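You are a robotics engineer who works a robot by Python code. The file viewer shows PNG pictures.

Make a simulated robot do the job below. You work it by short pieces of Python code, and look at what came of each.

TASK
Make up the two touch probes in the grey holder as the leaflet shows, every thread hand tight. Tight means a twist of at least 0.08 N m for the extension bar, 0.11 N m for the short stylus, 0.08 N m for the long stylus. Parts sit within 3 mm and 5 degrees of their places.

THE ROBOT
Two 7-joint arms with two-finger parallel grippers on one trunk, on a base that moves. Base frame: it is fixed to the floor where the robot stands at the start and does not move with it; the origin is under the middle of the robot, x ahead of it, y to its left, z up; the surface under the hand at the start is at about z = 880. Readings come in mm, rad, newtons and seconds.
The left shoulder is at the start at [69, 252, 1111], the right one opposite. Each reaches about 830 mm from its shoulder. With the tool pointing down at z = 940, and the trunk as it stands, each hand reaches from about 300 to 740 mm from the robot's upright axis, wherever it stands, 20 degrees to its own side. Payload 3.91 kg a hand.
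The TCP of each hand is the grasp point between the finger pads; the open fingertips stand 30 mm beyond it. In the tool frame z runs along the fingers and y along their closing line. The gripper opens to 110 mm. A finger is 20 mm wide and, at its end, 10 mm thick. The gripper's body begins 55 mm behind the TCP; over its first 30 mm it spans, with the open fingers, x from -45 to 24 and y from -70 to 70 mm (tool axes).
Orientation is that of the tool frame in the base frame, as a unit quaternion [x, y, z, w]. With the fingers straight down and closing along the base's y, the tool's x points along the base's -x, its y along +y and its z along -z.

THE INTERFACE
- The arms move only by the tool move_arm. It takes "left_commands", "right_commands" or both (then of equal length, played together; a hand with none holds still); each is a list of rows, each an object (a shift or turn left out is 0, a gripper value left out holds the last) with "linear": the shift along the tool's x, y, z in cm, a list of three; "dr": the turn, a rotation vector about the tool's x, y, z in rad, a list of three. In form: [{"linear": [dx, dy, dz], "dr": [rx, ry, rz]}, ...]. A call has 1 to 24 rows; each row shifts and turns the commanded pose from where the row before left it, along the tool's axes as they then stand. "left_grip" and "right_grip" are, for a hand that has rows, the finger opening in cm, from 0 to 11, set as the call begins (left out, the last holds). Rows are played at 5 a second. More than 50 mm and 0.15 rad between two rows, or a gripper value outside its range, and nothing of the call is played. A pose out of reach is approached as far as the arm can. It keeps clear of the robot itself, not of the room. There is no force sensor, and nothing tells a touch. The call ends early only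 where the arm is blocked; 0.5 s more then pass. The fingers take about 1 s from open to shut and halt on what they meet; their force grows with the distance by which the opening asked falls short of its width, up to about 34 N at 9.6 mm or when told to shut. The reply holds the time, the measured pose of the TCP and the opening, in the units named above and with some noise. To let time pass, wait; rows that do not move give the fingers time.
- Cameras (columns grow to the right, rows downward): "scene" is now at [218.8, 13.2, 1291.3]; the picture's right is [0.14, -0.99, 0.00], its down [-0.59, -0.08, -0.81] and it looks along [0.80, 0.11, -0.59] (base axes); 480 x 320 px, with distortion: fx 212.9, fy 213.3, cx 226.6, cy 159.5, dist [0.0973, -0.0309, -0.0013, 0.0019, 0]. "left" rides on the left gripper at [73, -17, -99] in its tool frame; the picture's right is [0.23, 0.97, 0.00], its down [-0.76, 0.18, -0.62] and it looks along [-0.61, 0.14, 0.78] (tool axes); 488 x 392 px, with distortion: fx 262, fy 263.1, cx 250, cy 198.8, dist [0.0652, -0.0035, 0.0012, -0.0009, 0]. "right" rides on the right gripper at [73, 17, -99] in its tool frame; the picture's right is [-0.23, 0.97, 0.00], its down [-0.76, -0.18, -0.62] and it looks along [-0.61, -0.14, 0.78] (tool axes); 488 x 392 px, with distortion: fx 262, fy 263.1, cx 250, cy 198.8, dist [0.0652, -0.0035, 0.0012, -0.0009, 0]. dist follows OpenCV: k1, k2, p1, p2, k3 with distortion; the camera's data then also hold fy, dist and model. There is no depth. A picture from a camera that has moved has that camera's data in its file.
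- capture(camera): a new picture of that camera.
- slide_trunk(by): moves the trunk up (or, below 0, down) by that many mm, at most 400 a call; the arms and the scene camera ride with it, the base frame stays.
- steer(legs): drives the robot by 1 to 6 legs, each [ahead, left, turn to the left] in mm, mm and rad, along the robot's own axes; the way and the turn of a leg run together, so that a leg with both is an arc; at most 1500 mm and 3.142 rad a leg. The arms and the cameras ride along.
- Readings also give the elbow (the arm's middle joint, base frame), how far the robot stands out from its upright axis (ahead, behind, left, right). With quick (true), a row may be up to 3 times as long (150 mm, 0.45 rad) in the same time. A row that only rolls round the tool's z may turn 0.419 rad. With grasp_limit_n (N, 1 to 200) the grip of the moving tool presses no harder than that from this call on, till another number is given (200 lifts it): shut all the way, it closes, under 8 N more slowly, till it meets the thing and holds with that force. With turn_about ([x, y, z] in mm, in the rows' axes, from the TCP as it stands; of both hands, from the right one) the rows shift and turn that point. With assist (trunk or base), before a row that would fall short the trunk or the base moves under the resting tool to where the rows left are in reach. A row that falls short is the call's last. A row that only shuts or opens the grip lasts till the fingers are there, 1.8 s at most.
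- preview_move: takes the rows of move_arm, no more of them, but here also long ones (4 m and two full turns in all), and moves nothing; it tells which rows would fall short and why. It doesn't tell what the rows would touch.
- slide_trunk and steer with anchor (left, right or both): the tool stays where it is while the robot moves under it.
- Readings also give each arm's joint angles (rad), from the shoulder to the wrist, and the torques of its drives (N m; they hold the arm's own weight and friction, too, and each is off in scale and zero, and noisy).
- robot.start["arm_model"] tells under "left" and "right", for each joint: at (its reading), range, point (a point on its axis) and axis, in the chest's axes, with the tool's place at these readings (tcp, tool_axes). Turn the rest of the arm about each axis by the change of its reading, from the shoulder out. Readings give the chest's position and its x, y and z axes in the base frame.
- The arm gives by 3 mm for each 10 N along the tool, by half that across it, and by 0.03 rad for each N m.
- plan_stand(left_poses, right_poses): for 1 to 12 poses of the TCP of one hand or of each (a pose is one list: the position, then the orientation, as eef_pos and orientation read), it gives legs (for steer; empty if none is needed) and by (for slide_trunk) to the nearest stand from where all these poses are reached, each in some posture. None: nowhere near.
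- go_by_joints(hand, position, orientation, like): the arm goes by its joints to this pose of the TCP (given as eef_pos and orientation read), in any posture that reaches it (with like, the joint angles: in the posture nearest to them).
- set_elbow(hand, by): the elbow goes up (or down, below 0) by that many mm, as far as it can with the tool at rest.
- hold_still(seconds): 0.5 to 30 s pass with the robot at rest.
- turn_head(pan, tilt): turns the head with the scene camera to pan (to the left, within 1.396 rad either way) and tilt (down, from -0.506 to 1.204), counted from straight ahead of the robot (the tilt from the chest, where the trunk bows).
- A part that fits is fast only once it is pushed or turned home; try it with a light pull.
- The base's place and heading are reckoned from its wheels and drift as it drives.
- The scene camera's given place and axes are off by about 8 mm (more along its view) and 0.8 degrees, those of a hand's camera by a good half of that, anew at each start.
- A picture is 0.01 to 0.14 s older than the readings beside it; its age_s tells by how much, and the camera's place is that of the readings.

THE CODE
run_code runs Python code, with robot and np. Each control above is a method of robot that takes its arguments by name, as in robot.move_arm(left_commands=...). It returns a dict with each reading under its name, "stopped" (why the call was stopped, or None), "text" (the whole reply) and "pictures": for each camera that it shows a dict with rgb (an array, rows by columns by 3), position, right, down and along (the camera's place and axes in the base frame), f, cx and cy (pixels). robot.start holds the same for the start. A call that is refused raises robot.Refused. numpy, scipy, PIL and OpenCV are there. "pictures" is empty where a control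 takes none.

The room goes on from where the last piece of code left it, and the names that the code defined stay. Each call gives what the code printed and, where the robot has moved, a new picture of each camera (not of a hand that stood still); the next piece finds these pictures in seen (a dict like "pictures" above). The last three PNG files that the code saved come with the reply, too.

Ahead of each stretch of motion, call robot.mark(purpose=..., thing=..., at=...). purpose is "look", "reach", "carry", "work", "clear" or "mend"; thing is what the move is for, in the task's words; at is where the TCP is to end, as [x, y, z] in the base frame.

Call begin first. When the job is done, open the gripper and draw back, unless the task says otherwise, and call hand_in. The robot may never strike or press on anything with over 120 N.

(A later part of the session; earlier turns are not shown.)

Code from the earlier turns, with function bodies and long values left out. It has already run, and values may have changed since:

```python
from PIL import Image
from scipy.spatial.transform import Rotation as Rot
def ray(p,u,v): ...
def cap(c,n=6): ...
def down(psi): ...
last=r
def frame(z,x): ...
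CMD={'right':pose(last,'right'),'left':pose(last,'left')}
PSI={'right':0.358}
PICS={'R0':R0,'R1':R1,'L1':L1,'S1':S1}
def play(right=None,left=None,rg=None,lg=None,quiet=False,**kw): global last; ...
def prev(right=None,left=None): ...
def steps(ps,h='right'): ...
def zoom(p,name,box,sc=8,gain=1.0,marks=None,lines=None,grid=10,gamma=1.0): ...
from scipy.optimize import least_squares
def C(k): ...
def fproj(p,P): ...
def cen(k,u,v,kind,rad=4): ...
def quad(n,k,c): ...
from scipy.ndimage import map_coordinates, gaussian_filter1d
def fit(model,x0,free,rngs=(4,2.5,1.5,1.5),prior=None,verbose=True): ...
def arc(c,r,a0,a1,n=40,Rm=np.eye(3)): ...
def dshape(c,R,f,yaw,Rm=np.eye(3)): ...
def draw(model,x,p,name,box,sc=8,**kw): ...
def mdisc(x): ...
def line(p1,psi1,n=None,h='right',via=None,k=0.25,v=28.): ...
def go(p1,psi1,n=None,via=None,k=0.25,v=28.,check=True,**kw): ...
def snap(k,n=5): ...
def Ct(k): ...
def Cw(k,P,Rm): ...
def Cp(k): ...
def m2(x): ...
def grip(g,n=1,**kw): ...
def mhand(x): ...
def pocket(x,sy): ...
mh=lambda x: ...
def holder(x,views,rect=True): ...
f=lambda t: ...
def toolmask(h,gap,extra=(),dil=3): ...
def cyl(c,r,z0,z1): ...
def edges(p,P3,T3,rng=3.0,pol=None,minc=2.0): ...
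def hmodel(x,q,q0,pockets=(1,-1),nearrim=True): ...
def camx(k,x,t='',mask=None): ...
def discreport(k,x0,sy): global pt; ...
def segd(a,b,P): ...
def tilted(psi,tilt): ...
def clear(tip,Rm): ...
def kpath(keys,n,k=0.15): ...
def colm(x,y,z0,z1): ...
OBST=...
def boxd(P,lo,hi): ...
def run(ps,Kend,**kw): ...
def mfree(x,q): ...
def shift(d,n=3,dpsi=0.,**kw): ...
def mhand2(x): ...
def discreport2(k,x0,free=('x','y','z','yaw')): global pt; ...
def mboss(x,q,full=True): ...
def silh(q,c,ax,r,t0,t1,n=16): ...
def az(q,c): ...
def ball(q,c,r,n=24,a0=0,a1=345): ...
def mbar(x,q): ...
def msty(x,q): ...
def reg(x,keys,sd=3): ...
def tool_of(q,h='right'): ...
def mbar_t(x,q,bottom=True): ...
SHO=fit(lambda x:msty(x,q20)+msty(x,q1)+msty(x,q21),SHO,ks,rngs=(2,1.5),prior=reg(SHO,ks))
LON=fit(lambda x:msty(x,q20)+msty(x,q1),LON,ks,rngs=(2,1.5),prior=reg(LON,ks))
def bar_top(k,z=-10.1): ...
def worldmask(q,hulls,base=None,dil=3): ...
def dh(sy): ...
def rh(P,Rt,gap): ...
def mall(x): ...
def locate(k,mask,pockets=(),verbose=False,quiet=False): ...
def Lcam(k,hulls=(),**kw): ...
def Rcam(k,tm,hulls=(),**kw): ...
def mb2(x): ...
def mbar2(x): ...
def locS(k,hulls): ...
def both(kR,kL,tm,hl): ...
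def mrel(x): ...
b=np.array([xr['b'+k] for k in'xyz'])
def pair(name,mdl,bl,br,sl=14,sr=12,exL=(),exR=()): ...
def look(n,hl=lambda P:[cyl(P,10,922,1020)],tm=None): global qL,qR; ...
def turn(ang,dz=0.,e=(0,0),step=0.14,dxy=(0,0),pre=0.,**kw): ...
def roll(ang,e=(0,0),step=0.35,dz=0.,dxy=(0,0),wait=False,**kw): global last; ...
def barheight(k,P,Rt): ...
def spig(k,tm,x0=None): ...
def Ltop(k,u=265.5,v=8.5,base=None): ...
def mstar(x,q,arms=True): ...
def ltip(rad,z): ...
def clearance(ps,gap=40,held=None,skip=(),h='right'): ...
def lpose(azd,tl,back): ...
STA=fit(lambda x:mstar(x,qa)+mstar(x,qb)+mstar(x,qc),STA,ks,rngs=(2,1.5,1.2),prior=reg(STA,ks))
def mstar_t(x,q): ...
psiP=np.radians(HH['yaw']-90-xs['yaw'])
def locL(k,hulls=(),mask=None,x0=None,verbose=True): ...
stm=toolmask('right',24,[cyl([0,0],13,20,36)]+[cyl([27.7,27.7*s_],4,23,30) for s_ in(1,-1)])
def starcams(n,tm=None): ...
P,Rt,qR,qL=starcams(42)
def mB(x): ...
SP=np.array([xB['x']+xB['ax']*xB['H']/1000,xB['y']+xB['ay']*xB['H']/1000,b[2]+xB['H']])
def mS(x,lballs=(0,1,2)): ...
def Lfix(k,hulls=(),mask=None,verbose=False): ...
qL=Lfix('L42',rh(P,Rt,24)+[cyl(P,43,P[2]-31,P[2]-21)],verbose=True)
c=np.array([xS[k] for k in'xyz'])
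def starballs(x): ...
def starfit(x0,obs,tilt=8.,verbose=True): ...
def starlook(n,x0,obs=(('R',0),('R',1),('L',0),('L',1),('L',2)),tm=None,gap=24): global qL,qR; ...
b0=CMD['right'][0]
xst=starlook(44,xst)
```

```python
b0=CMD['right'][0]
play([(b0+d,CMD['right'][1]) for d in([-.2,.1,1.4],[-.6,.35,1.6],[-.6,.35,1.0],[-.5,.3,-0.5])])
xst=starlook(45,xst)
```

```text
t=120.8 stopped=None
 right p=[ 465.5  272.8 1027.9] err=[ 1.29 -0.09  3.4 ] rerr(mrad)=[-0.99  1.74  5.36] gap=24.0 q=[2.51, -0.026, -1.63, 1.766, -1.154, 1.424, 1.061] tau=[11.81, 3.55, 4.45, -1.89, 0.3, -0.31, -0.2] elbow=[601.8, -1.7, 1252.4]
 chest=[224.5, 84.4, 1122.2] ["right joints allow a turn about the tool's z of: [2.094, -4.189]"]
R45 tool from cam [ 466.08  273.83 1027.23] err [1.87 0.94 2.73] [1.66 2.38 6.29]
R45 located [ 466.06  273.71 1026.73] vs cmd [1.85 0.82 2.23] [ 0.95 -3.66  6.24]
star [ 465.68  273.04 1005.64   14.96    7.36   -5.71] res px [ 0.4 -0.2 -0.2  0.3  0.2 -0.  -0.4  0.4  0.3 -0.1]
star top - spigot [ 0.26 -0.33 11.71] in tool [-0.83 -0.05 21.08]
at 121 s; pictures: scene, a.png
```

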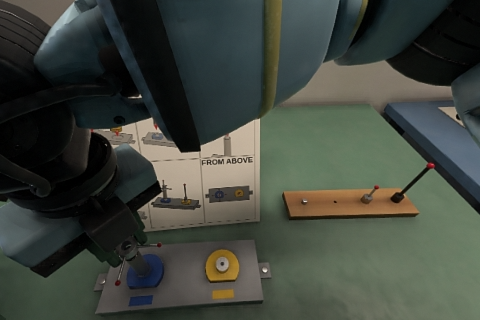

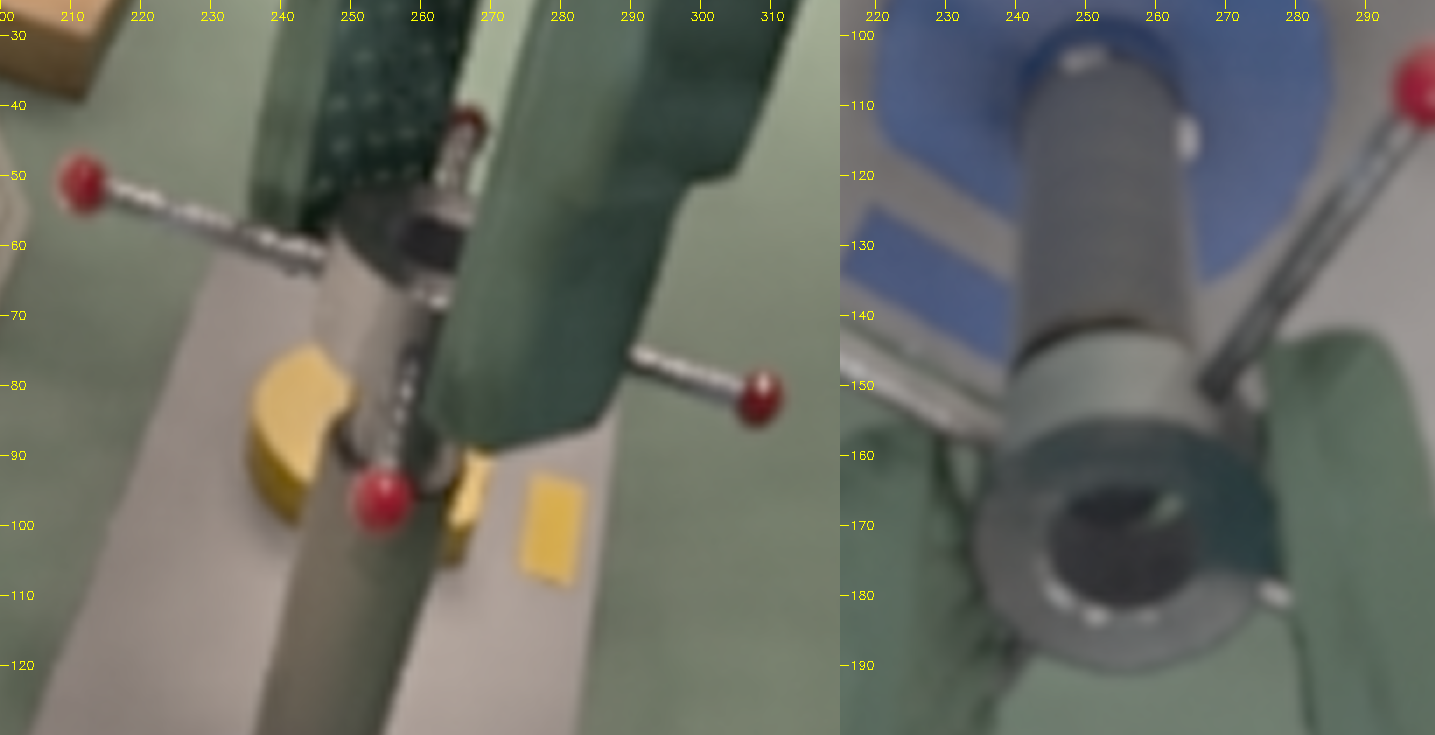

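```python
b0=CMD['right'][0]
play([(b0+d,CMD['right'][1]) for d in([0,0,2.5],[0,0.3,3.8],[0.2,0.7,3.8])])
xst=starlook(46,xst)
Image.fromarray(np.hstack([zoom(PICS['R%d'%k],None,(240,153,272,186),14,gamma=0.5) for k in(43,45,46)])).save('b.png')
```

```text
t=121.7 stopped=None
 right p=[ 464.7  274.5 1027.8] err=[ 0.29  0.91 -0.5 ] rerr(mrad)=[-2.98  5.21  5.36] gap=24.0 q=[2.51, -0.03, -1.628, 1.761, -1.15, 1.428, 1.059] tau=[14.92, 4.65, 6.71, -3.11, 0.27, 0.06, -0.23] elbow=[598.2, -3.9, 1247.8]
 chest=[224.6, 84.6, 1122.1] ["right joints allow a turn about the tool's z of: [2.094, -4.189]"]
R46 tool from cam [ 465.61  274.52 1028.5 ] err [1.19 0.94 0.2 ] [-3.3   2.29  6.62]
R46 located [ 465.83  274.95 1027.13] vs cmd [ 1.42  1.36 -1.17] [-2.95 -1.27  6.66]
star [ 465.41  274.19 1006.45   15.      3.72   -1.91] res px [ 0.6 -0.  -0.3  0.7 -0.2  0.  -0.5  0.5  0.2 -0. ]
star top - spigot [-0.01  0.82 12.52] in tool [-0.83 -0.04 20.68]
at 122 s; pictures: scene, a.png, b.png
```

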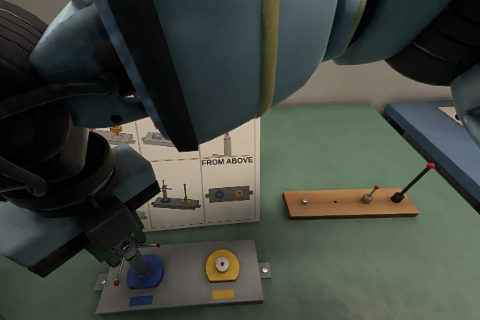

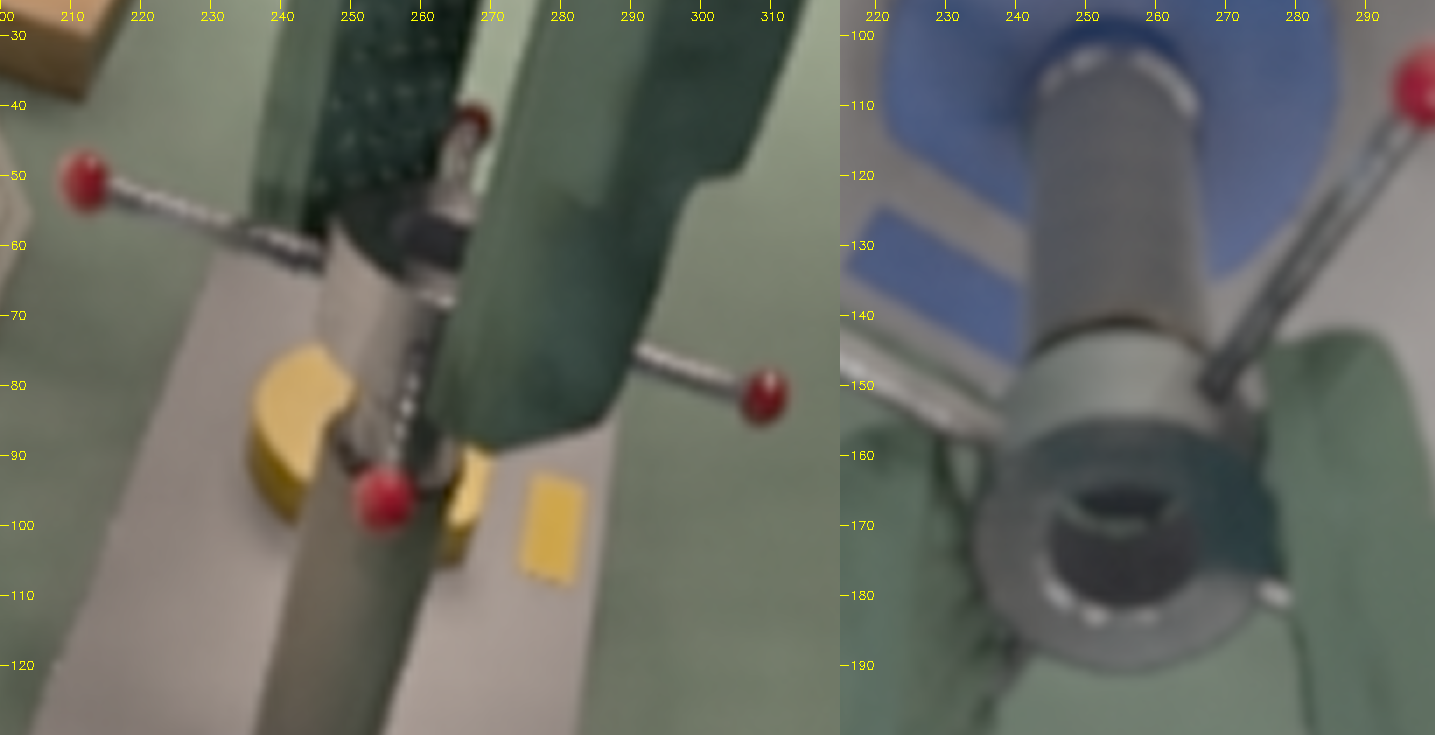

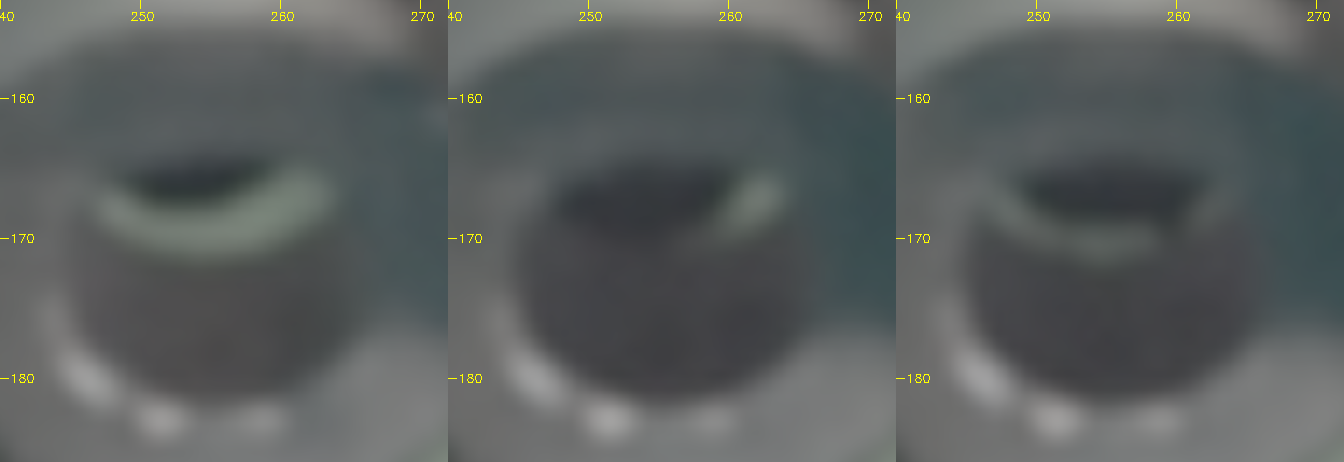

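```python
b0=CMD['right'][0]
play([(b0+d,CMD['right'][1]) for d in([0.25,-0.15,-0.7],[0.25,-0.15,-2],[0.25,-0.15,-4.5])])
xst=starlook(47,xst)
```

```text
t=122.5 stopped=None
 right p=[ 464.5  274.2 1027.9] err=[-0.16  0.76  4.1 ] rerr(mrad)=[-1.99  3.47  5.36] gap=23.9 q=[2.508, -0.03, -1.63, 1.763, -1.152, 1.426, 1.061] tau=[10.86, 3.02, 3.75, -1.8, 0.04, -0.22, -0.11] elbow=[598.2, -3.9, 1247.8]
 chest=[224.3, 84.3, 1122.2] ["right joints allow a turn about the tool's z of: [2.094, -4.189]"]
R47 tool from cam [ 465.6   275.62 1026.88] err [0.94 2.18 3.08] [-0.1   1.46  5.03]
R47 located [ 465.82  274.83 1026.63] vs cmd [1.16 1.4  2.83] [-0.31 -1.99  5.6 ]
star [ 465.34  274.13 1005.59   14.92    4.53   -2.32] res px [ 0.4 -0.1 -0.2  0.4  0.1  0.  -0.5  0.4  0.1 -0.1]
star top - spigot [-0.08  0.77 11.66] in tool [-0.86 -0.11 21.05]
at 123 s; pictures: scene, a.png
```

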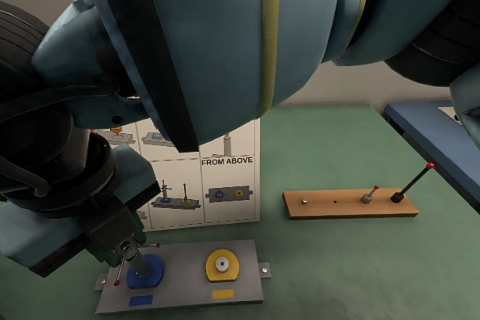

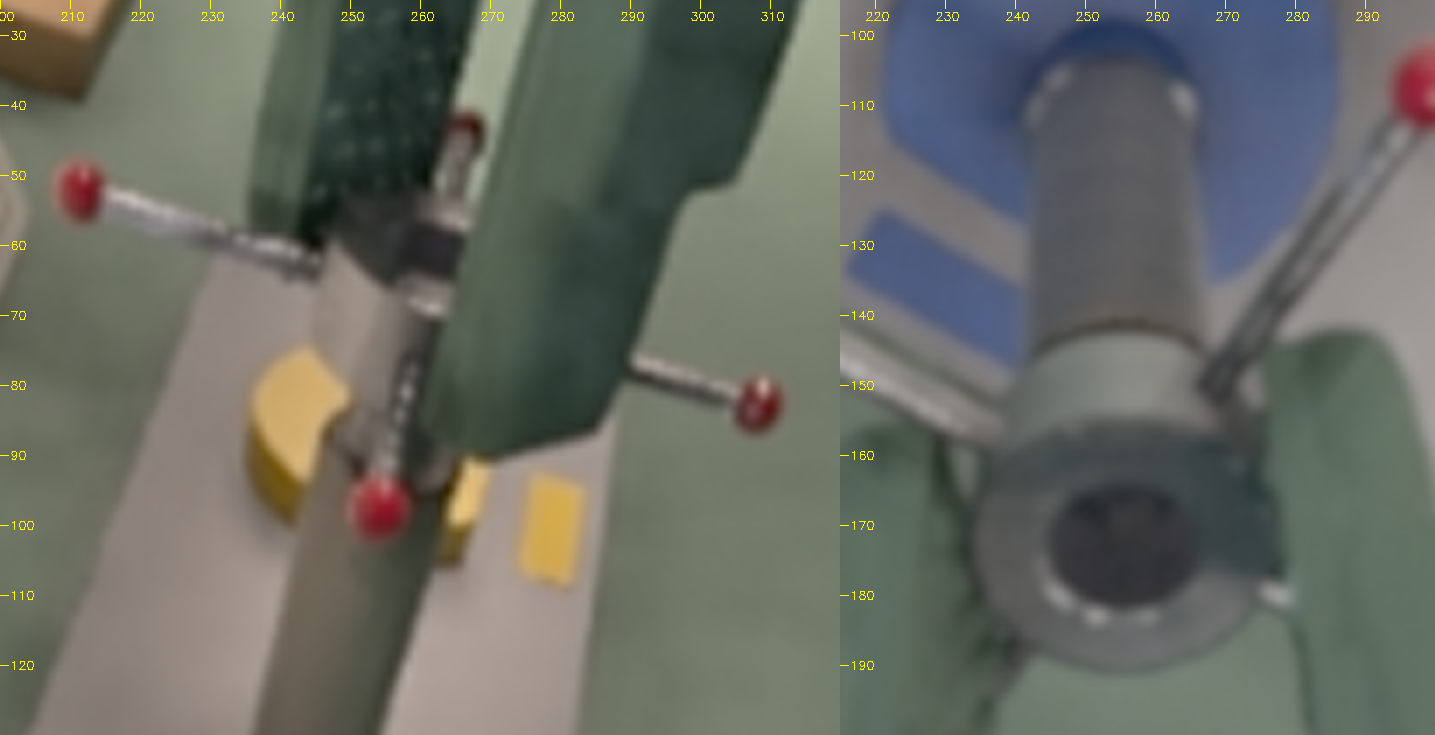

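```python
pt=Ct('R47')
cb=np.array([-0.82,-0.04,20.8+11.8]);u0=fproj(pt,cb)[0];print(u0,fproj(pt,arc(cb,5.9,130,230,5)[0]))
offs={43:(0.61,-0.41,14.18),44:(0.56,-0.28,11.83),45:(0.26,-0.33,11.71),46:(-0.01,0.82,12.52),47:(-0.08,0.77,11.66)}
Rt_=down(psiP)
for k in offs:
    a=PICS['R%d'%k]['rgb'];g=a[...,1]-0.5*(a[...,0]+a[...,2])*0+0;gb=a[200:208,250:262,1].mean()
    ws=[]
    for th in(125,140,160,180,200,220,235):
        rr=np.linspace(3.0,8.0,51);uv=fproj(pt,cb+np.outer(rr,[np.cos(np.radians(th)),np.sin(np.radians(th)),0]));v=map_coordinates(g,[uv[:,1],uv[:,0]],order=3)
        base=np.interp(rr,[3,8],[v[:4].mean(),v[-4:].mean()]);ws.append(((v-base)/(gb-base)).sum()*0.1)
    o=Rt_.T@np.array([offs[k][0],offs[k][1],0]);print(k,'star off in tool',o[:2],'h',round(offs[k][2]-11.72,2),'bg',round(gb),np.array(ws))
Image.fromarray(np.vstack([np.hstack([zoom(PICS['R%d'%k],None,(238,132,274,186),8,gamma=0.5,gain=1.3) for k in offs]),np.hstack([zoom(PICS['L%d'%k],None,(238,55,274,110),8,gamma=0.7) for k in offs])])).save('b.png')
```

```text
[255.2  162.46] [[264.22 166.44]
 [261.35 169.37]
 [257.38 170.99]
 [253.04 171.04]
 [249.08 169.52]]
43 star off in tool [-0.04  0.73] h 2.46 bg 76 [0.31 1.32 1.59 1.64 1.56 1.39 1.28]
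44 star off in tool [0.04 0.62] h 0.11 bg 75 [ 0.32  1.25  0.67  0.37  0.   -0.1  -0.19]
45 star off in tool [-0.15  0.39] h -0.01 bg 78 [ 0.33  1.1   0.58  0.15 -0.01 -0.05 -0.18]
46 star off in tool [ 0.7  -0.42] h 0.8 bg 77 [0.09 0.18 0.04 0.46 0.64 0.48 0.56]
47 star off in tool [ 0.62 -0.46] h -0.06 bg 79 [ 0.1  -0.18 -0.02  0.09  0.1  -0.09 -0.2 ]
at 123 s; pictures: b.png
```

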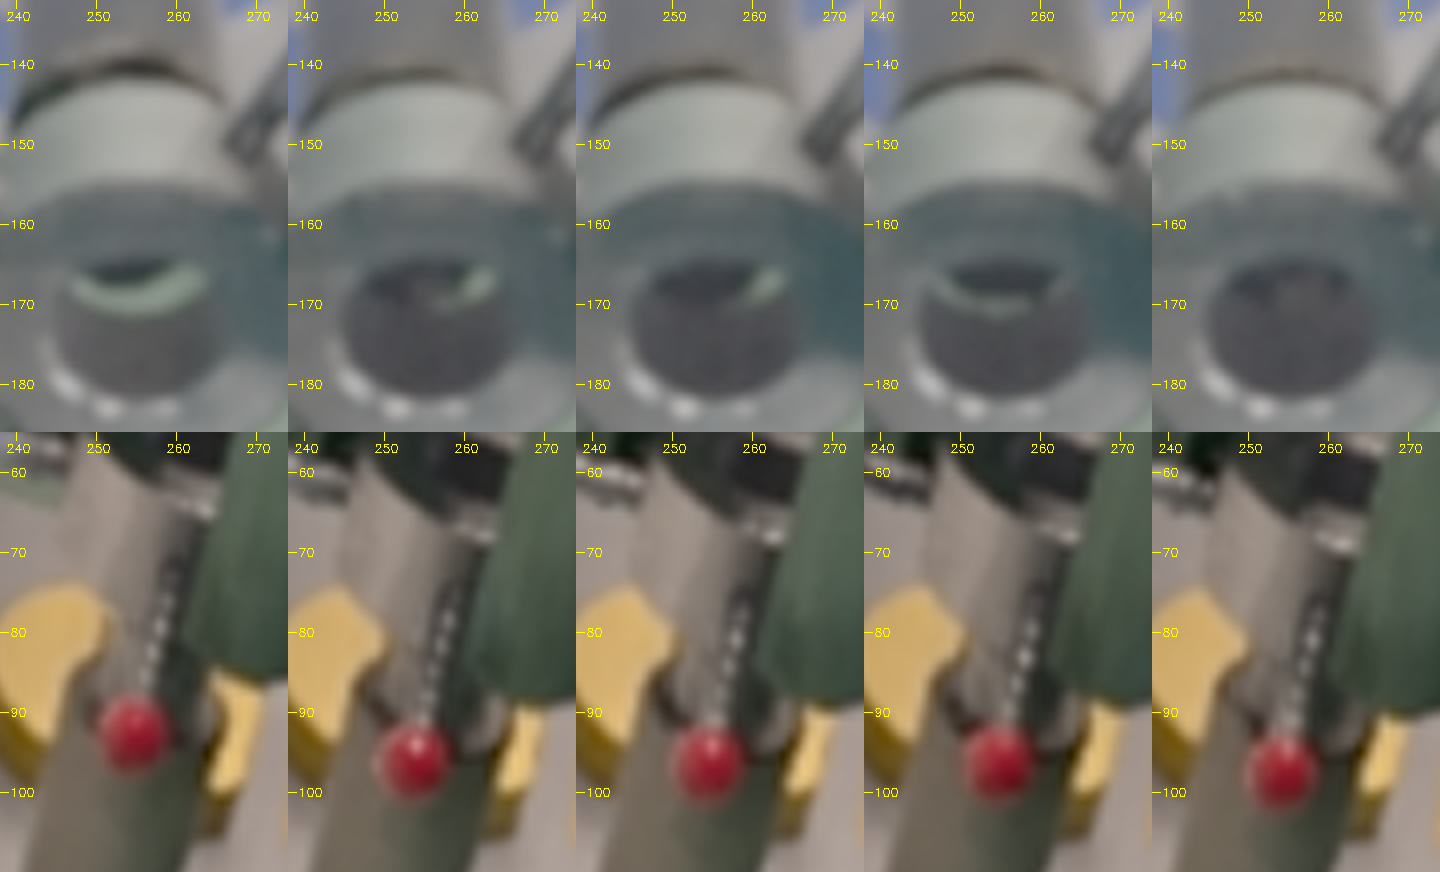

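```python
c_=np.array([464.6,272.65]);Rm=CMD['right'][1]
pts=[(464.65,273.3,1026.5),(464.62,272.9,1028.2),(*(c_+[0,-0.2]),1028.0),(*c_,1027.1)]
for i in range(1,9):
    an=i*np.pi/4*1.25;rr=min(0.5,0.2+0.06*i);pts.append((*(c_+rr*np.array([np.cos(an),np.sin(an)])),1027.1-0.07*i))
pts.append((*c_,1026.0))
play([(np.array(p_),Rm) for p_ in pts])
xst=starlook(48,xst)
```

```text
t=125.3 stopped=None
 right p=[ 465.2  273.8 1026.2] err=[0.6  1.15 0.2 ] rerr(mrad)=[-1.99  3.47  5.36] gap=23.9 q=[2.506, -0.03, -1.63, 1.765, -1.154, 1.424, 1.061] tau=[13.95, 4.04, 6.84, -3.09, 0.22, -0.11, -0.12] elbow=[597.3, -1.4, 1247.3]
 chest=[224.6, 84.5, 1122.1] ["right joints allow a turn about the tool's z of: [2.094, -4.189]"]
R48 tool from cam [ 465.4   273.71 1024.84] err [ 0.8   1.06 -1.16] [-1.45  1.27  6.52]
R48 located [ 465.91  274.64 1025.08] vs cmd [ 1.31  1.99 -0.92] [-1.88 -2.67  6.12]
star [ 465.54  273.9  1004.26   14.94    3.8    -2.  ] res px [ 0.5 -0.2 -0.2  0.5  0.1 -0.  -0.4  0.4  0.3  0. ]
star top - spigot [ 0.12  0.54 10.33] in tool [-0.81 -0.02 20.82]
at 125 s; pictures: scene, a.png
```

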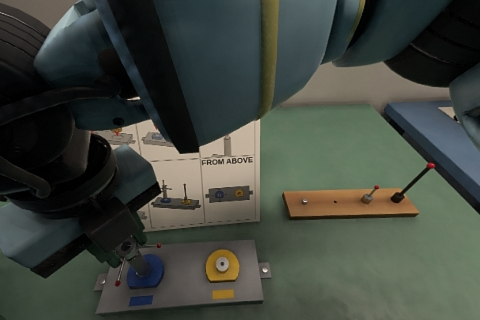

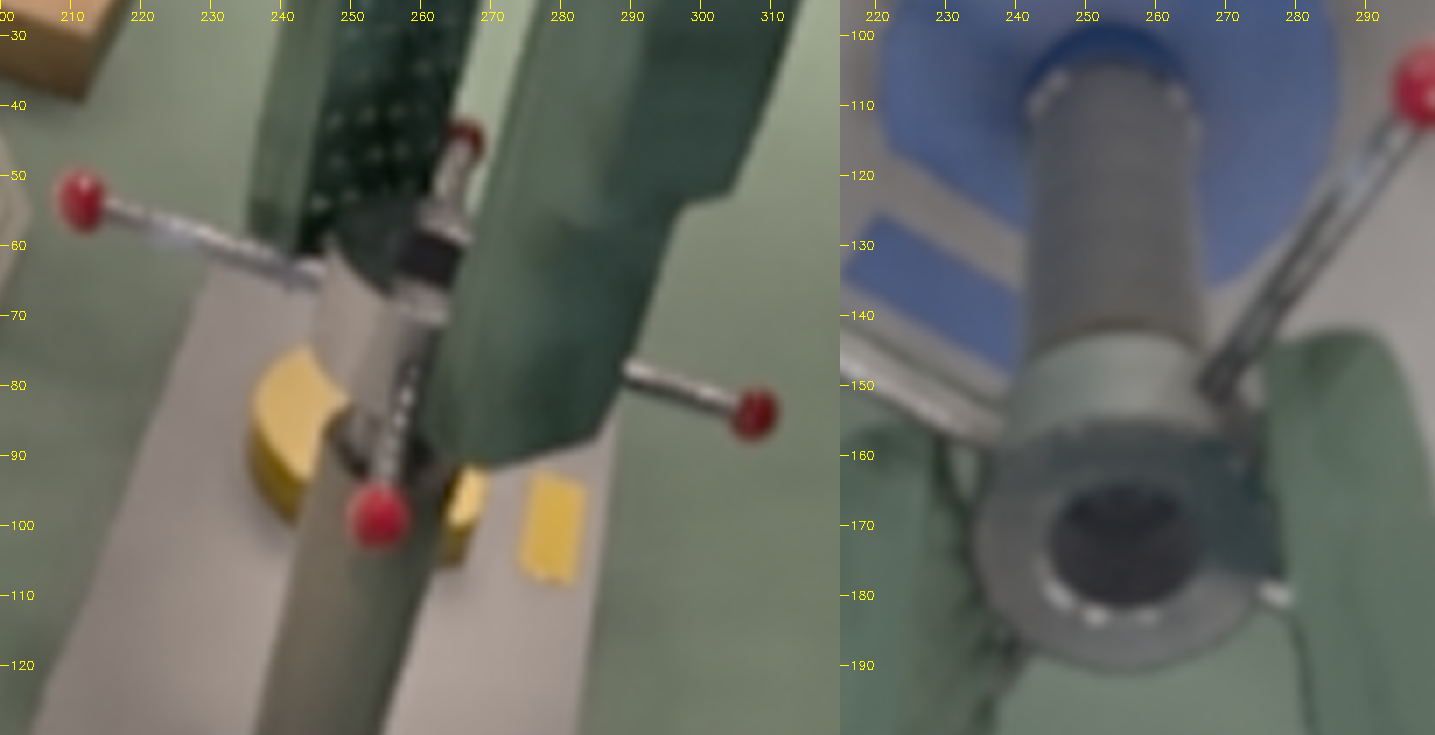

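```python
robot.mark(purpose="work",thing="seat the star stylus on the bar's shoulder",at=[464.6,272.7,1014])
shift([0,0,-12.3],5)
xst=starlook(49,xst)
```

```text
t=126.5 stopped=None
 right p=[ 464.8  273.7 1016.2] err=[0.2  1.05 2.5 ] rerr(mrad)=[-1.99  3.47  5.36] gap=23.9 q=[2.492, -0.03, -1.646, 1.777, -1.173, 1.407, 1.07] tau=[12.62, 4.21, 4.95, -2.57, 0.01, 0.01, -0.13] elbow=[597.5, 0.2, 1243.0]
 chest=[224.4, 84.4, 1122.2] ["right joints allow a turn about the tool's z of: [2.094, -4.189]"]
R49 tool from cam [ 465.43  272.7  1014.84] err [0.83 0.05 1.14] [-1.02  1.54  5.6 ]
R49 located [ 465.71  273.84 1014.8 ] vs cmd [1.11 1.19 1.1 ] [-1.62 -2.88  5.98]
star [465.37 273.14 994.21  14.95   1.86  -0.67] res px [ 0.5 -0.  -0.2  0.5 -0.1  0.  -0.3  0.4  0.2  0. ]
star top - spigot [-0.05 -0.23  0.28] in tool [-0.78 -0.02 20.59]
at 127 s; pictures: scene, right, a.png
```

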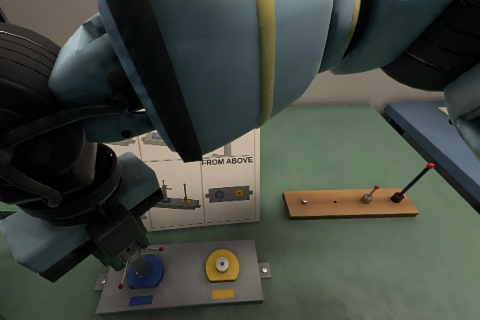

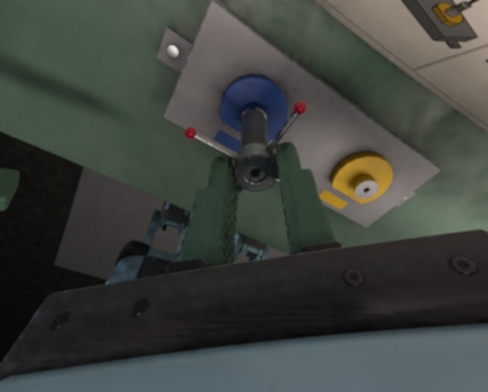

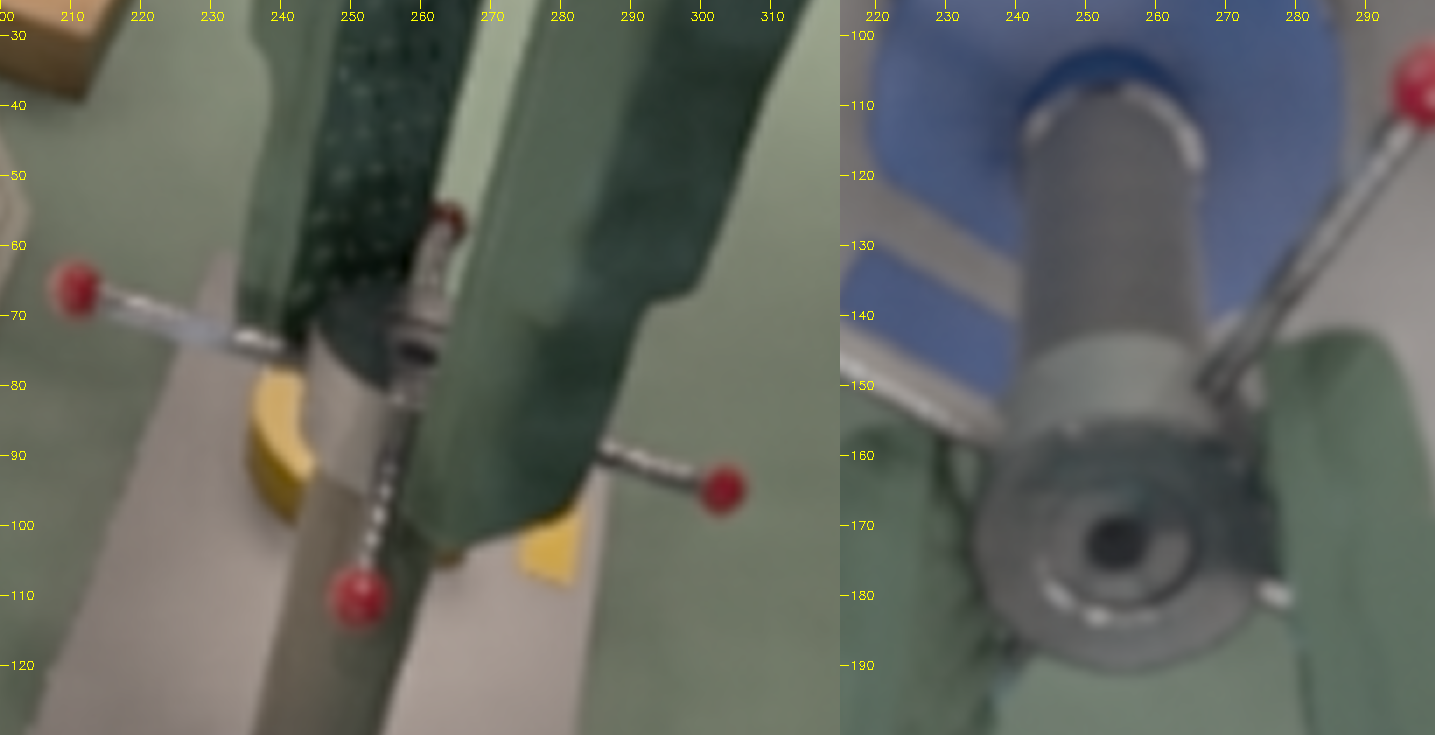

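```python
OBST['asm']=np.vstack([OBST['asm']]+[np.linspace([b[0],b[1],989],B_,8) for B_ in starballs(xst)])
OBST['long']=np.vstack([colm(LON['x'],LON['y'],893,1000),arc([LON['x'],LON['y'],997.5],4.8,0,330,12)[0],[[LON['x'],LON['y'],1002.5]]]);OBST.pop('short')
robot.mark(purpose="clear",thing="star stylus",at=[464.6,272.7,1050])
play([(CMD['right'][0]+[0,0,0],CMD['right'][1])],rg=34,grasp_limit_n=200)
b0=CMD['right'][0];p0=PSI['right'];psiT=np.radians(14.7-90)
ps,Ke=kpath([(b0+[0,0,16],p0,0),(b0+[2,-4,36],p0,0),([540,120,1055],p0+0.35,0),([660,-70,1030],psiT-0.03,0),([SHO['x']-1,SHO['y']+1,1000],psiT,0),([SHO['x']-0.7,SHO['y']+.5,958],psiT,0)],20,0.2)
print(steps(ps),clearance(ps,34),clearance([(np.array([SHO['x'],SHO['y'],924.5]),down(psiT))],30));print(np.array([p for p,_ in ps[:4]])-b0)
robot.mark(purpose="reach",thing="short stylus",at=[SHO['x'],SHO['y'],924.5])
run(ps,Ke,rg=30)
p=snap('R50',8);PICS['L50']=cap('left',8);qL=Lfix('L50',[cyl(b,43,984,995)],verbose=True);snap('S50',6)
xst=starfit(xst,[('L50',qL,i) for i in(0,1,2)]);print(xst[:3]-SP)
p['mask']=toolmask('right',30,dil=2)
x50=fit(lambda x:msty(x,p),SHO,['x','y','z'],rngs=(4,3,2,1.5),prior=reg(SHO,['x','y','z']))
Image.fromarray(np.hstack([zoom(qL,None,(200,40,320,145),7,gamma=0.7),draw(lambda x:msty(x,p),x50,p,None,(215,105,300,210),7,gamma=0.7)])).save('a.png')
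```

```text
t=127.1 stopped=None
 right p=[ 465.8  273.9 1012.8] err=[ 1.2   1.25 -0.9 ] rerr(mrad)=[-2.98  5.21  5.36] gap=34.2 q=[2.487, -0.03, -1.651, 1.778, -1.176, 1.403, 1.068] tau=[14.76, 3.97, 6.83, -2.41, 0.13, -0.08, -0.04] elbow=[600.3, 0.2, 1242.9]
 chest=[224.7, 84.7, 1122.1] ["right joints allow a turn about the tool's z of: [2.094, -4.189]"]
(np.float64(38.0), np.float64(0.086)) {'leaf': (74, 'fing', 9), 'long': (20, 'body', 19), 'Y': (105, 'fing', 6), 'asm': (6, 'fing', 0), 'forearm': 207} {'leaf': (114, 'cam', 0), 'long': (11, 'body', 0), 'Y': (239, 'cam', 0), 'asm': (294, 'cam', 0), 'forearm': 241}
[[  0.     0.     9.36]
 [  0.5   -1.    26.62]
 [  3.73  -7.54  36.79]
 [ 11.69 -24.26  38.56]]
t=131.6 stopped=None
 right p=[ 687.9 -102.   957. ] err=[ 1.9   1.54 -1.  ] rerr(mrad)=[ 0.86  4.39 -1.18] gap=29.8 q=[2.243, 1.241, -1.648, 2.129, -1.477, 1.609, -0.581] tau=[11.61, -0.87, 6.71, -0.57, 0.3, -0.05, -0.09] elbow=[562.7, -383.7, 1130.8]
 chest=[224.7, 84.6, 1121.6] ["right joints allow a turn about the tool's z of: [3.491, -2.269]"]
R50 tool from cam [ 687.51 -101.44  955.81] err [ 1.51  2.1  -2.19] [2.36 4.62 0.11]
{'px': -0.02, 'py': -0.02, 'pz': 0.01, 'ra': -0.1, 'rb': 0.07, 'rc': -0.13} n 120 med 0.12
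star [465.49 272.89 994.28  15.07   7.79  -5.1 ] res px [ 0.1  0.  -0.1  0.1  0.  -0.2]
[ 0.07 -0.48  0.35]
{'x': 685.4, 'y': -103.15, 'z': 893.05} n 107 med 0.15
at 132 s; pictures: scene, right, a.png
```

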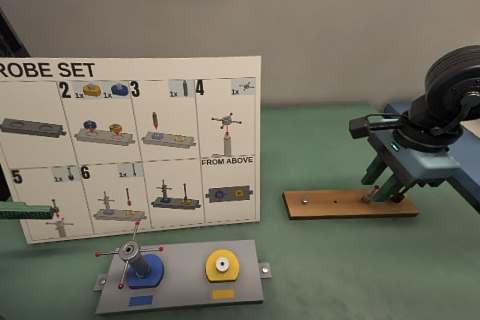

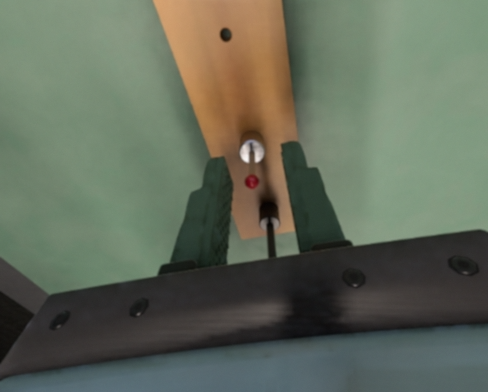

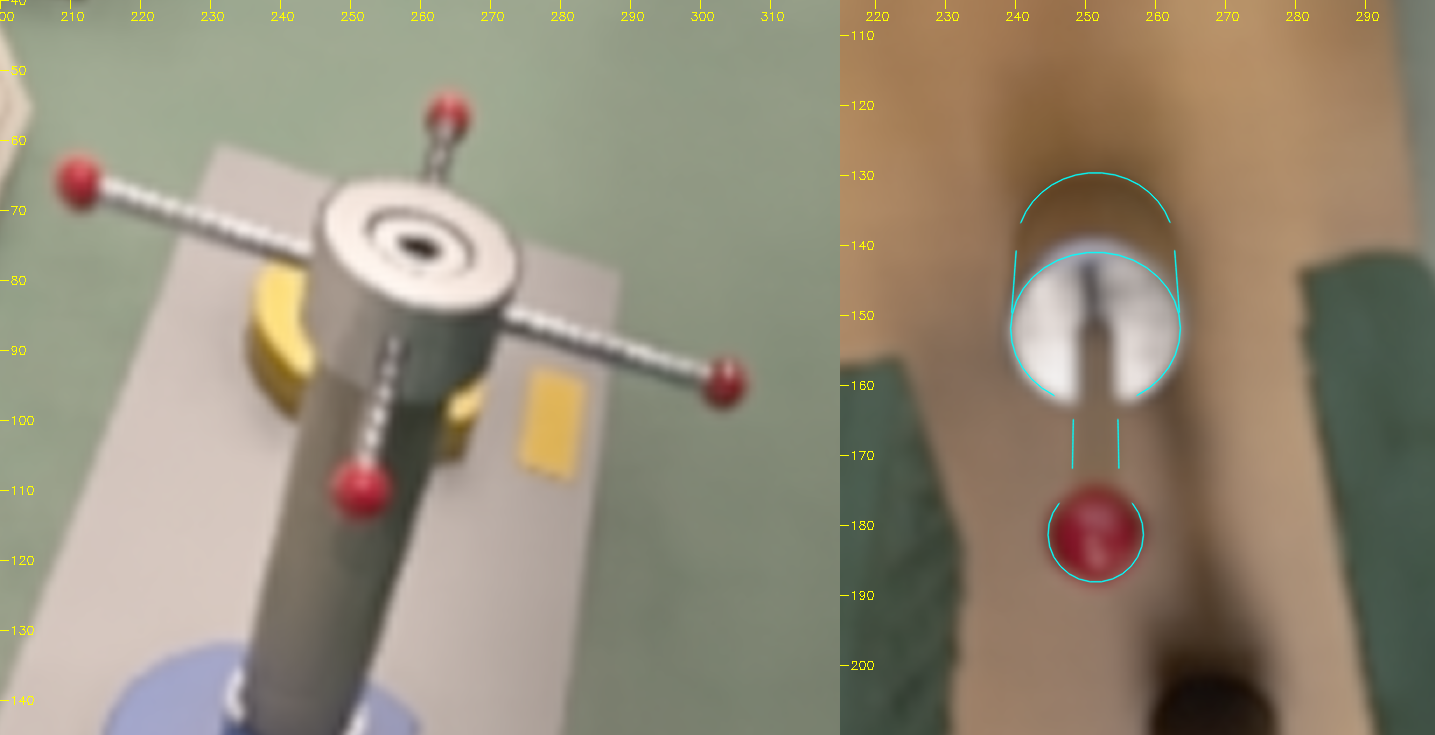

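```python
shift([-1.8,-1.9,-31.0],5)
snap('R51',8)
def msty_t(x,q,S_=SHO,bottom=True):
    ax=np.array([x['ax'],x['ay'],-1000.]);ax/=np.linalg.norm(ax);c=np.array([x['x'],x['y'],x['z']]);Rm=frame(ax,[1,0,0])
    o=[(q,*s_,None) for s_ in silh(q,c,ax,S_['r'],2,S_['h']-2,8)+silh(q,c,ax,S_['rs'],S_['h']+14,S_['H']-9)]+[(q,*arc(c+ax*S_['h'],S_['r'],-160,135,30,Rm),None),(q,*ball(q,c+ax*S_['H'],S_['rb'],20,40,320),None)]
    if bottom:o.append((q,*arc(c,S_['r'],-80,55,16,Rm),None))
    return o
pt=Ct('R51');pt['mask']=toolmask('right',30,dil=2);x=dict(x=0,y=0,z=32.5,ax=0,ay=0)
x51=fit(lambda x:msty_t(x,pt),x,['x','y','z'],rngs=(3,2,1.5),prior=reg(x,['x','y','z'],2))
def ballray(k,P3,rad):
    q=Ct(k);uv=cen(k,*fproj(q,P3)[0],'red',rad);return ray(q,*uv)
for k,z in(('R50',63.5),('R51',32.5)):
    o,d=ballray(k,[0 if k=='R51' else -1.5,0 if k=='R51' else -2,z-47.75],11);print(k,[ (o+d*(zz-47.75-o[2])/d[2]) for zz in(z-1,z,z+1)])
draw(lambda x:msty_t(x,pt),x51,pt,'a.png',(205,130,305,240),8,gamma=0.7)
```

```text
t=133.0 stopped=None
 right p=[ 686.1 -103.2  926.1] err=[ 1.9   2.24 -0.9 ] rerr(mrad)=[ 1.22  1.58 -1.18] gap=29.8 q=[2.178, 1.251, -1.67, 2.147, -1.541, 1.55, -0.576] tau=[10.33, 0.65, 6.77, -0.33, 0.18, -0.14, -0.16] elbow=[562.5, -388.9, 1122.1]
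 chest=[224.7, 84.7, 1121.6] ["right joints allow a turn about the tool's z of: [3.491, -2.443]"]
R51 tool from cam [ 684.94 -103.67  925.6 ] err [ 0.74  1.76 -1.4 ] [4.   2.41 1.59]
{'x': -1.15, 'y': 0.64, 'z': 32.81} n 104 med 0.27
R50 [array([-1.09, -2.48, 14.75]), array([-1.76, -2.64, 15.75]), array([-2.44, -2.79, 16.75])]
R51 [array([  0.36,   0.81, -16.25]), array([ -0.55,   0.64, -15.25]), array([ -1.46,   0.47, -14.25])]
at 133 s; pictures: scene, right, a.png
```

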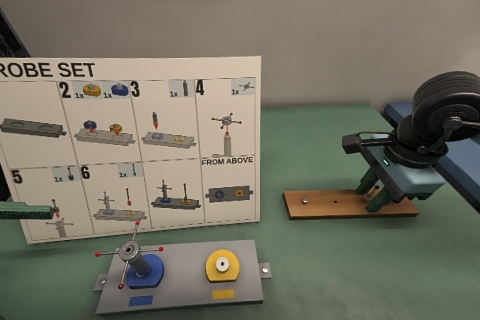

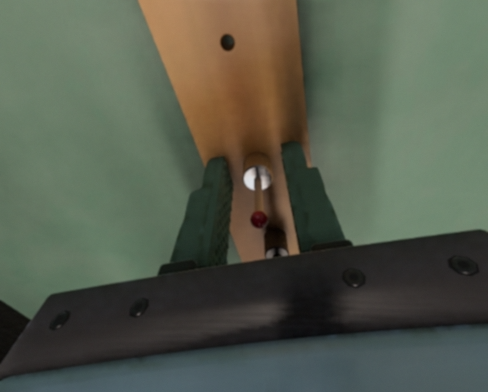

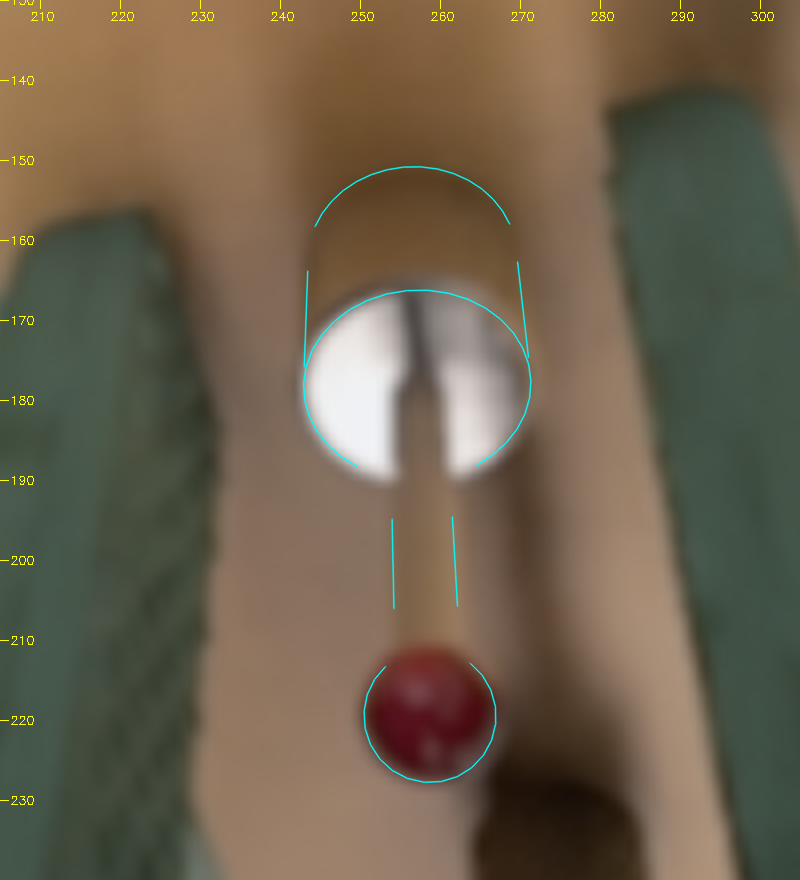

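```python
shift(CMD['right'][1]@[-0.4,0.7,0],1)
grip(0,grasp_limit_n=24)
snap('R52',6);pt=Ct('R52');pt['mask']=toolmask('right',last['right_finger_gap'],dil=2)
x52=fit(lambda x:msty_t(x,pt),x51,['x','y','z'],rngs=(3,2,1.5),prior=reg(x51,['x','y','z'],2))
o,d=ballray('R52',[0,0,-15.2],11);print([(o+d*(zz-47.75-o[2])/d[2]) for zz in(31.5,32.5,33.5)])
b0=CMD['right'][0];p0=PSI['right'];psi0=1.6
tp=np.array([SP[0]-1.0,SP[1]+0.7,SP[2]+32.5+19+1.5])
ps,Ke=kpath([(b0+[0,0,14],p0,0),(b0+[-1,2,50],p0,0),(b0+[-15,25,92],p0+0.3,0),([570,90,1062],p0+0.6*(psi0-p0),0),(tp+[8,-20,16],psi0-0.1,0),(tp,psi0,0)],24,0.1)
print(steps(ps),clearance(ps,15,([-8,-8,-20],[8,8,43])),prev(ps));print(np.array([p for p,_ in ps[:5]])-b0)
```

```text
t=133.4 stopped=None
 right p=[ 686.4 -103.7  926.9] err=[ 1.42  1.95 -0.1 ] rerr(mrad)=[ 2.44  3.17 -1.18] gap=29.8 q=[2.178, 1.251, -1.67, 2.143, -1.541, 1.548, -0.579] tau=[10.52, -0.58, 7.06, -0.42, 0.31, -0.04, -0.19] elbow=[562.5, -388.9, 1122.1]
 chest=[224.7, 84.6, 1121.6] ["right joints allow a turn about the tool's z of: [3.491, -2.269]"]
t=134.6 stopped=None
 right p=[ 686.4 -103.7  926.8] err=[ 1.42  1.95 -0.2 ] rerr(mrad)=[ 2.44  3.17 -1.18] gap=14.6 q=[2.178, 1.25, -1.67, 2.143, -1.541, 1.548, -0.579] tau=[11.26, -0.04, 7.18, -0.52, 0.23, -0.08, -0.11] elbow=[562.5, -388.9, 1122.1]
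 chest=[224.7, 84.6, 1121.6] ["right joints allow a turn about the tool's z of: [3.491, -2.269]"]
R52 tool from cam [ 686.08 -102.11  925.92] err [ 1.1   3.54 -1.08] [3.67 3.64 1.05]
{'x': -0.74, 'y': 0.12, 'z': 32.36} n 66 med 0.22
[array([  0.87,   0.07, -16.25]), array([ -0.04,  -0.11, -15.25]), array([ -0.94,  -0.29, -14.25])]
(np.float64(27.3), np.float64(0.17)) {'leaf': (71, 'body', 10), 'long': (10, 'body', 0), 'Y': (102, 'held', 17), 'asm': (12, 'held', 23), 'forearm': 202} every row is in reach
[[  0.     0.    10.63]
 [ -0.26   0.52  31.56]
 [ -1.85   3.49  57.69]
 [ -8.62  14.55  80.96]
 [-16.88  28.14  93.97]]
at 135 s; pictures: scene, right
```

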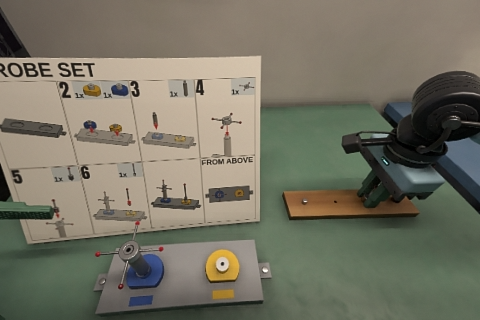

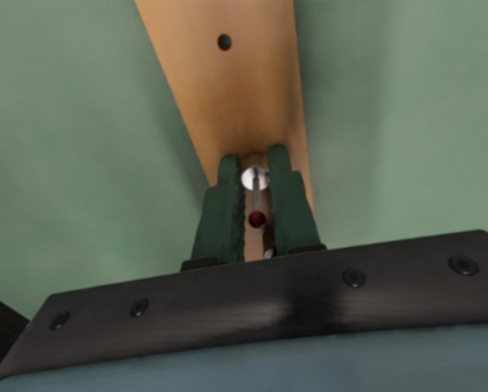

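```python
ps,Ke=kpath([(b0+[0,0,14],p0,0),(b0+[-1,2,50],p0,0),(b0+[-15,25,92],p0+0.3,0),([570,90,1062],p0+0.6*(psi0-p0),0),(tp+[8,-20,16],psi0-0.1,0),(tp,psi0,0)],30,0.12)
print(steps(ps),clearance(ps,15,([-8,-8,-20],[8,8,43])))
robot.mark(purpose="carry",thing="short stylus to the top of the extension bar",at=[float(v) for v in tp-[0,0,16]])
assert steps(ps)[1]<0.149 and prev(ps[:6])=='every row is in reach'
play(ps[:6],quiet=True);run(ps[6:],Ke)
shm=toolmask('right',15,[cyl([0,0],8.5,-20,34)])
def stycams(n):
    global qR,qL
    snap('R%d'%n,8);PICS['L%d'%n]=cap('left',8)
    P,Rt=locate('R%d'%n,worldmask(C('R%d'%n),dh(1)+dh(-1)+[cyl(b,10,922,995),cyl(b,13,980,996)]+[np.vstack([cyl(b,2,987,991),cyl(B_,3,986,992)]) for B_ in starballs(xst)],shm,4));qR=Cw('R%d'%n,P,Rt)
    qL=Lfix('L%d'%n,rh(P,Rt,15)+[cyl(b,43,984,995)]);return P,Rt
P,Rt=stycams(53)
Image.fromarray(np.hstack([zoom(qL,None,(235,15,295,100),10,gamma=0.7),zoom(qR,None,(220,125,295,231),8,gamma=0.6)[:850]]) if False else np.hstack([zoom(qL,None,(235,10,295,98),10,gamma=0.7),zoom(qR,None,(220,122,295,232),8,gamma=0.6)])).save('a.png')
```

```text
(np.float64(22.2), np.float64(0.15)) {'leaf': (70, 'body', 13), 'long': (10, 'body', 0), 'Y': (101, 'held', 22), 'asm': (12, 'held', 29), 'forearm': 202}
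Traceback (most recent call last):
  File "code87", line 5, in <module>
    assert steps(ps)[1]<0.149 and prev(ps[:6])=='every row is in reach'
           ^^^^^^^^^^^^^^^^^^^^^^^^^^^^^^^^^^^^^^^^^^^^^^^^^^^^^^^^^^^^
AssertionError
at 135 s; pictures: none, as the robot has not moved
```

```python
ps,Ke=kpath([(b0+[0,0,14],p0,0),(b0+[-1,2,50],p0,0),(b0+[-15,25,92],p0+0.35,0),([570,90,1062],p0+0.55*(psi0-p0),0),(tp+[8,-20,16],psi0-0.15,0),(tp,psi0,0)],31,0.1)
print(steps(ps),clearance(ps,15,([-8,-8,-20],[8,8,43])))
assert steps(ps)[1]<0.149 and prev(ps[:7])=='every row is in reach'
play(ps[:7],quiet=True);run(ps[7:],Ke)
shm=toolmask('right',15,[cyl([0,0],8.5,-20,34)])
def stycams(n):
    global qR,qL
    snap('R%d'%n,8);PICS['L%d'%n]=cap('left',8)
    P,Rt=locate('R%d'%n,worldmask(C('R%d'%n),dh(1)+dh(-1)+[cyl(b,10,922,995),cyl(b,13,980,996)]+[np.vstack([cyl(b,2,987,991),cyl(B_,3,986,992)]) for B_ in starballs(xst)],shm,4));qR=Cw('R%d'%n,P,Rt)
    qL=Lfix('L%d'%n,rh(P,Rt,15)+[cyl(b,43,984,995)]);return P,Rt
P,Rt=stycams(53)
Image.fromarray(np.hstack([zoom(qL,None,(235,0,300,88),10,gamma=0.7),zoom(qR,None,(220,122,295,232),8,gamma=0.6)])).save('a.png')
```

```text
(np.float64(19.9), np.float64(0.145)) {'leaf': (69, 'body', 13), 'long': (10, 'body', 0), 'Y': (101, 'held', 22), 'asm': (12, 'held', 30), 'forearm': 202}
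t=141.6 stopped=None
 right p=[ 462.7  274.6 1046.4] err=[-1.72  0.53 -0.53] rerr(mrad)=[-0.04  2.83 -0.92] gap=14.6 q=[2.281, -0.049, -1.368, 1.744, -1.335, 1.719, -2.552] tau=[14.69, 2.86, 7.09, -1.17, 0.19, -0.06, -0.05] elbow=[614.4, 10.3, 1185.3]
 chest=[224.2, 85.0, 1118.2] ["right joints allow a turn about the tool's z of: [4.887, -0.349]"]
R53 tool from cam [ 463.28  275.36 1045.72] err [-1.14  1.29 -1.21] [3.39 2.29 2.49]
R53 located [ 464.67  273.9  1044.17] vs cmd [ 0.25 -0.17 -2.76] [3.78 2.38 2.68]
at 142 s; pictures: scene, right, a.png
```

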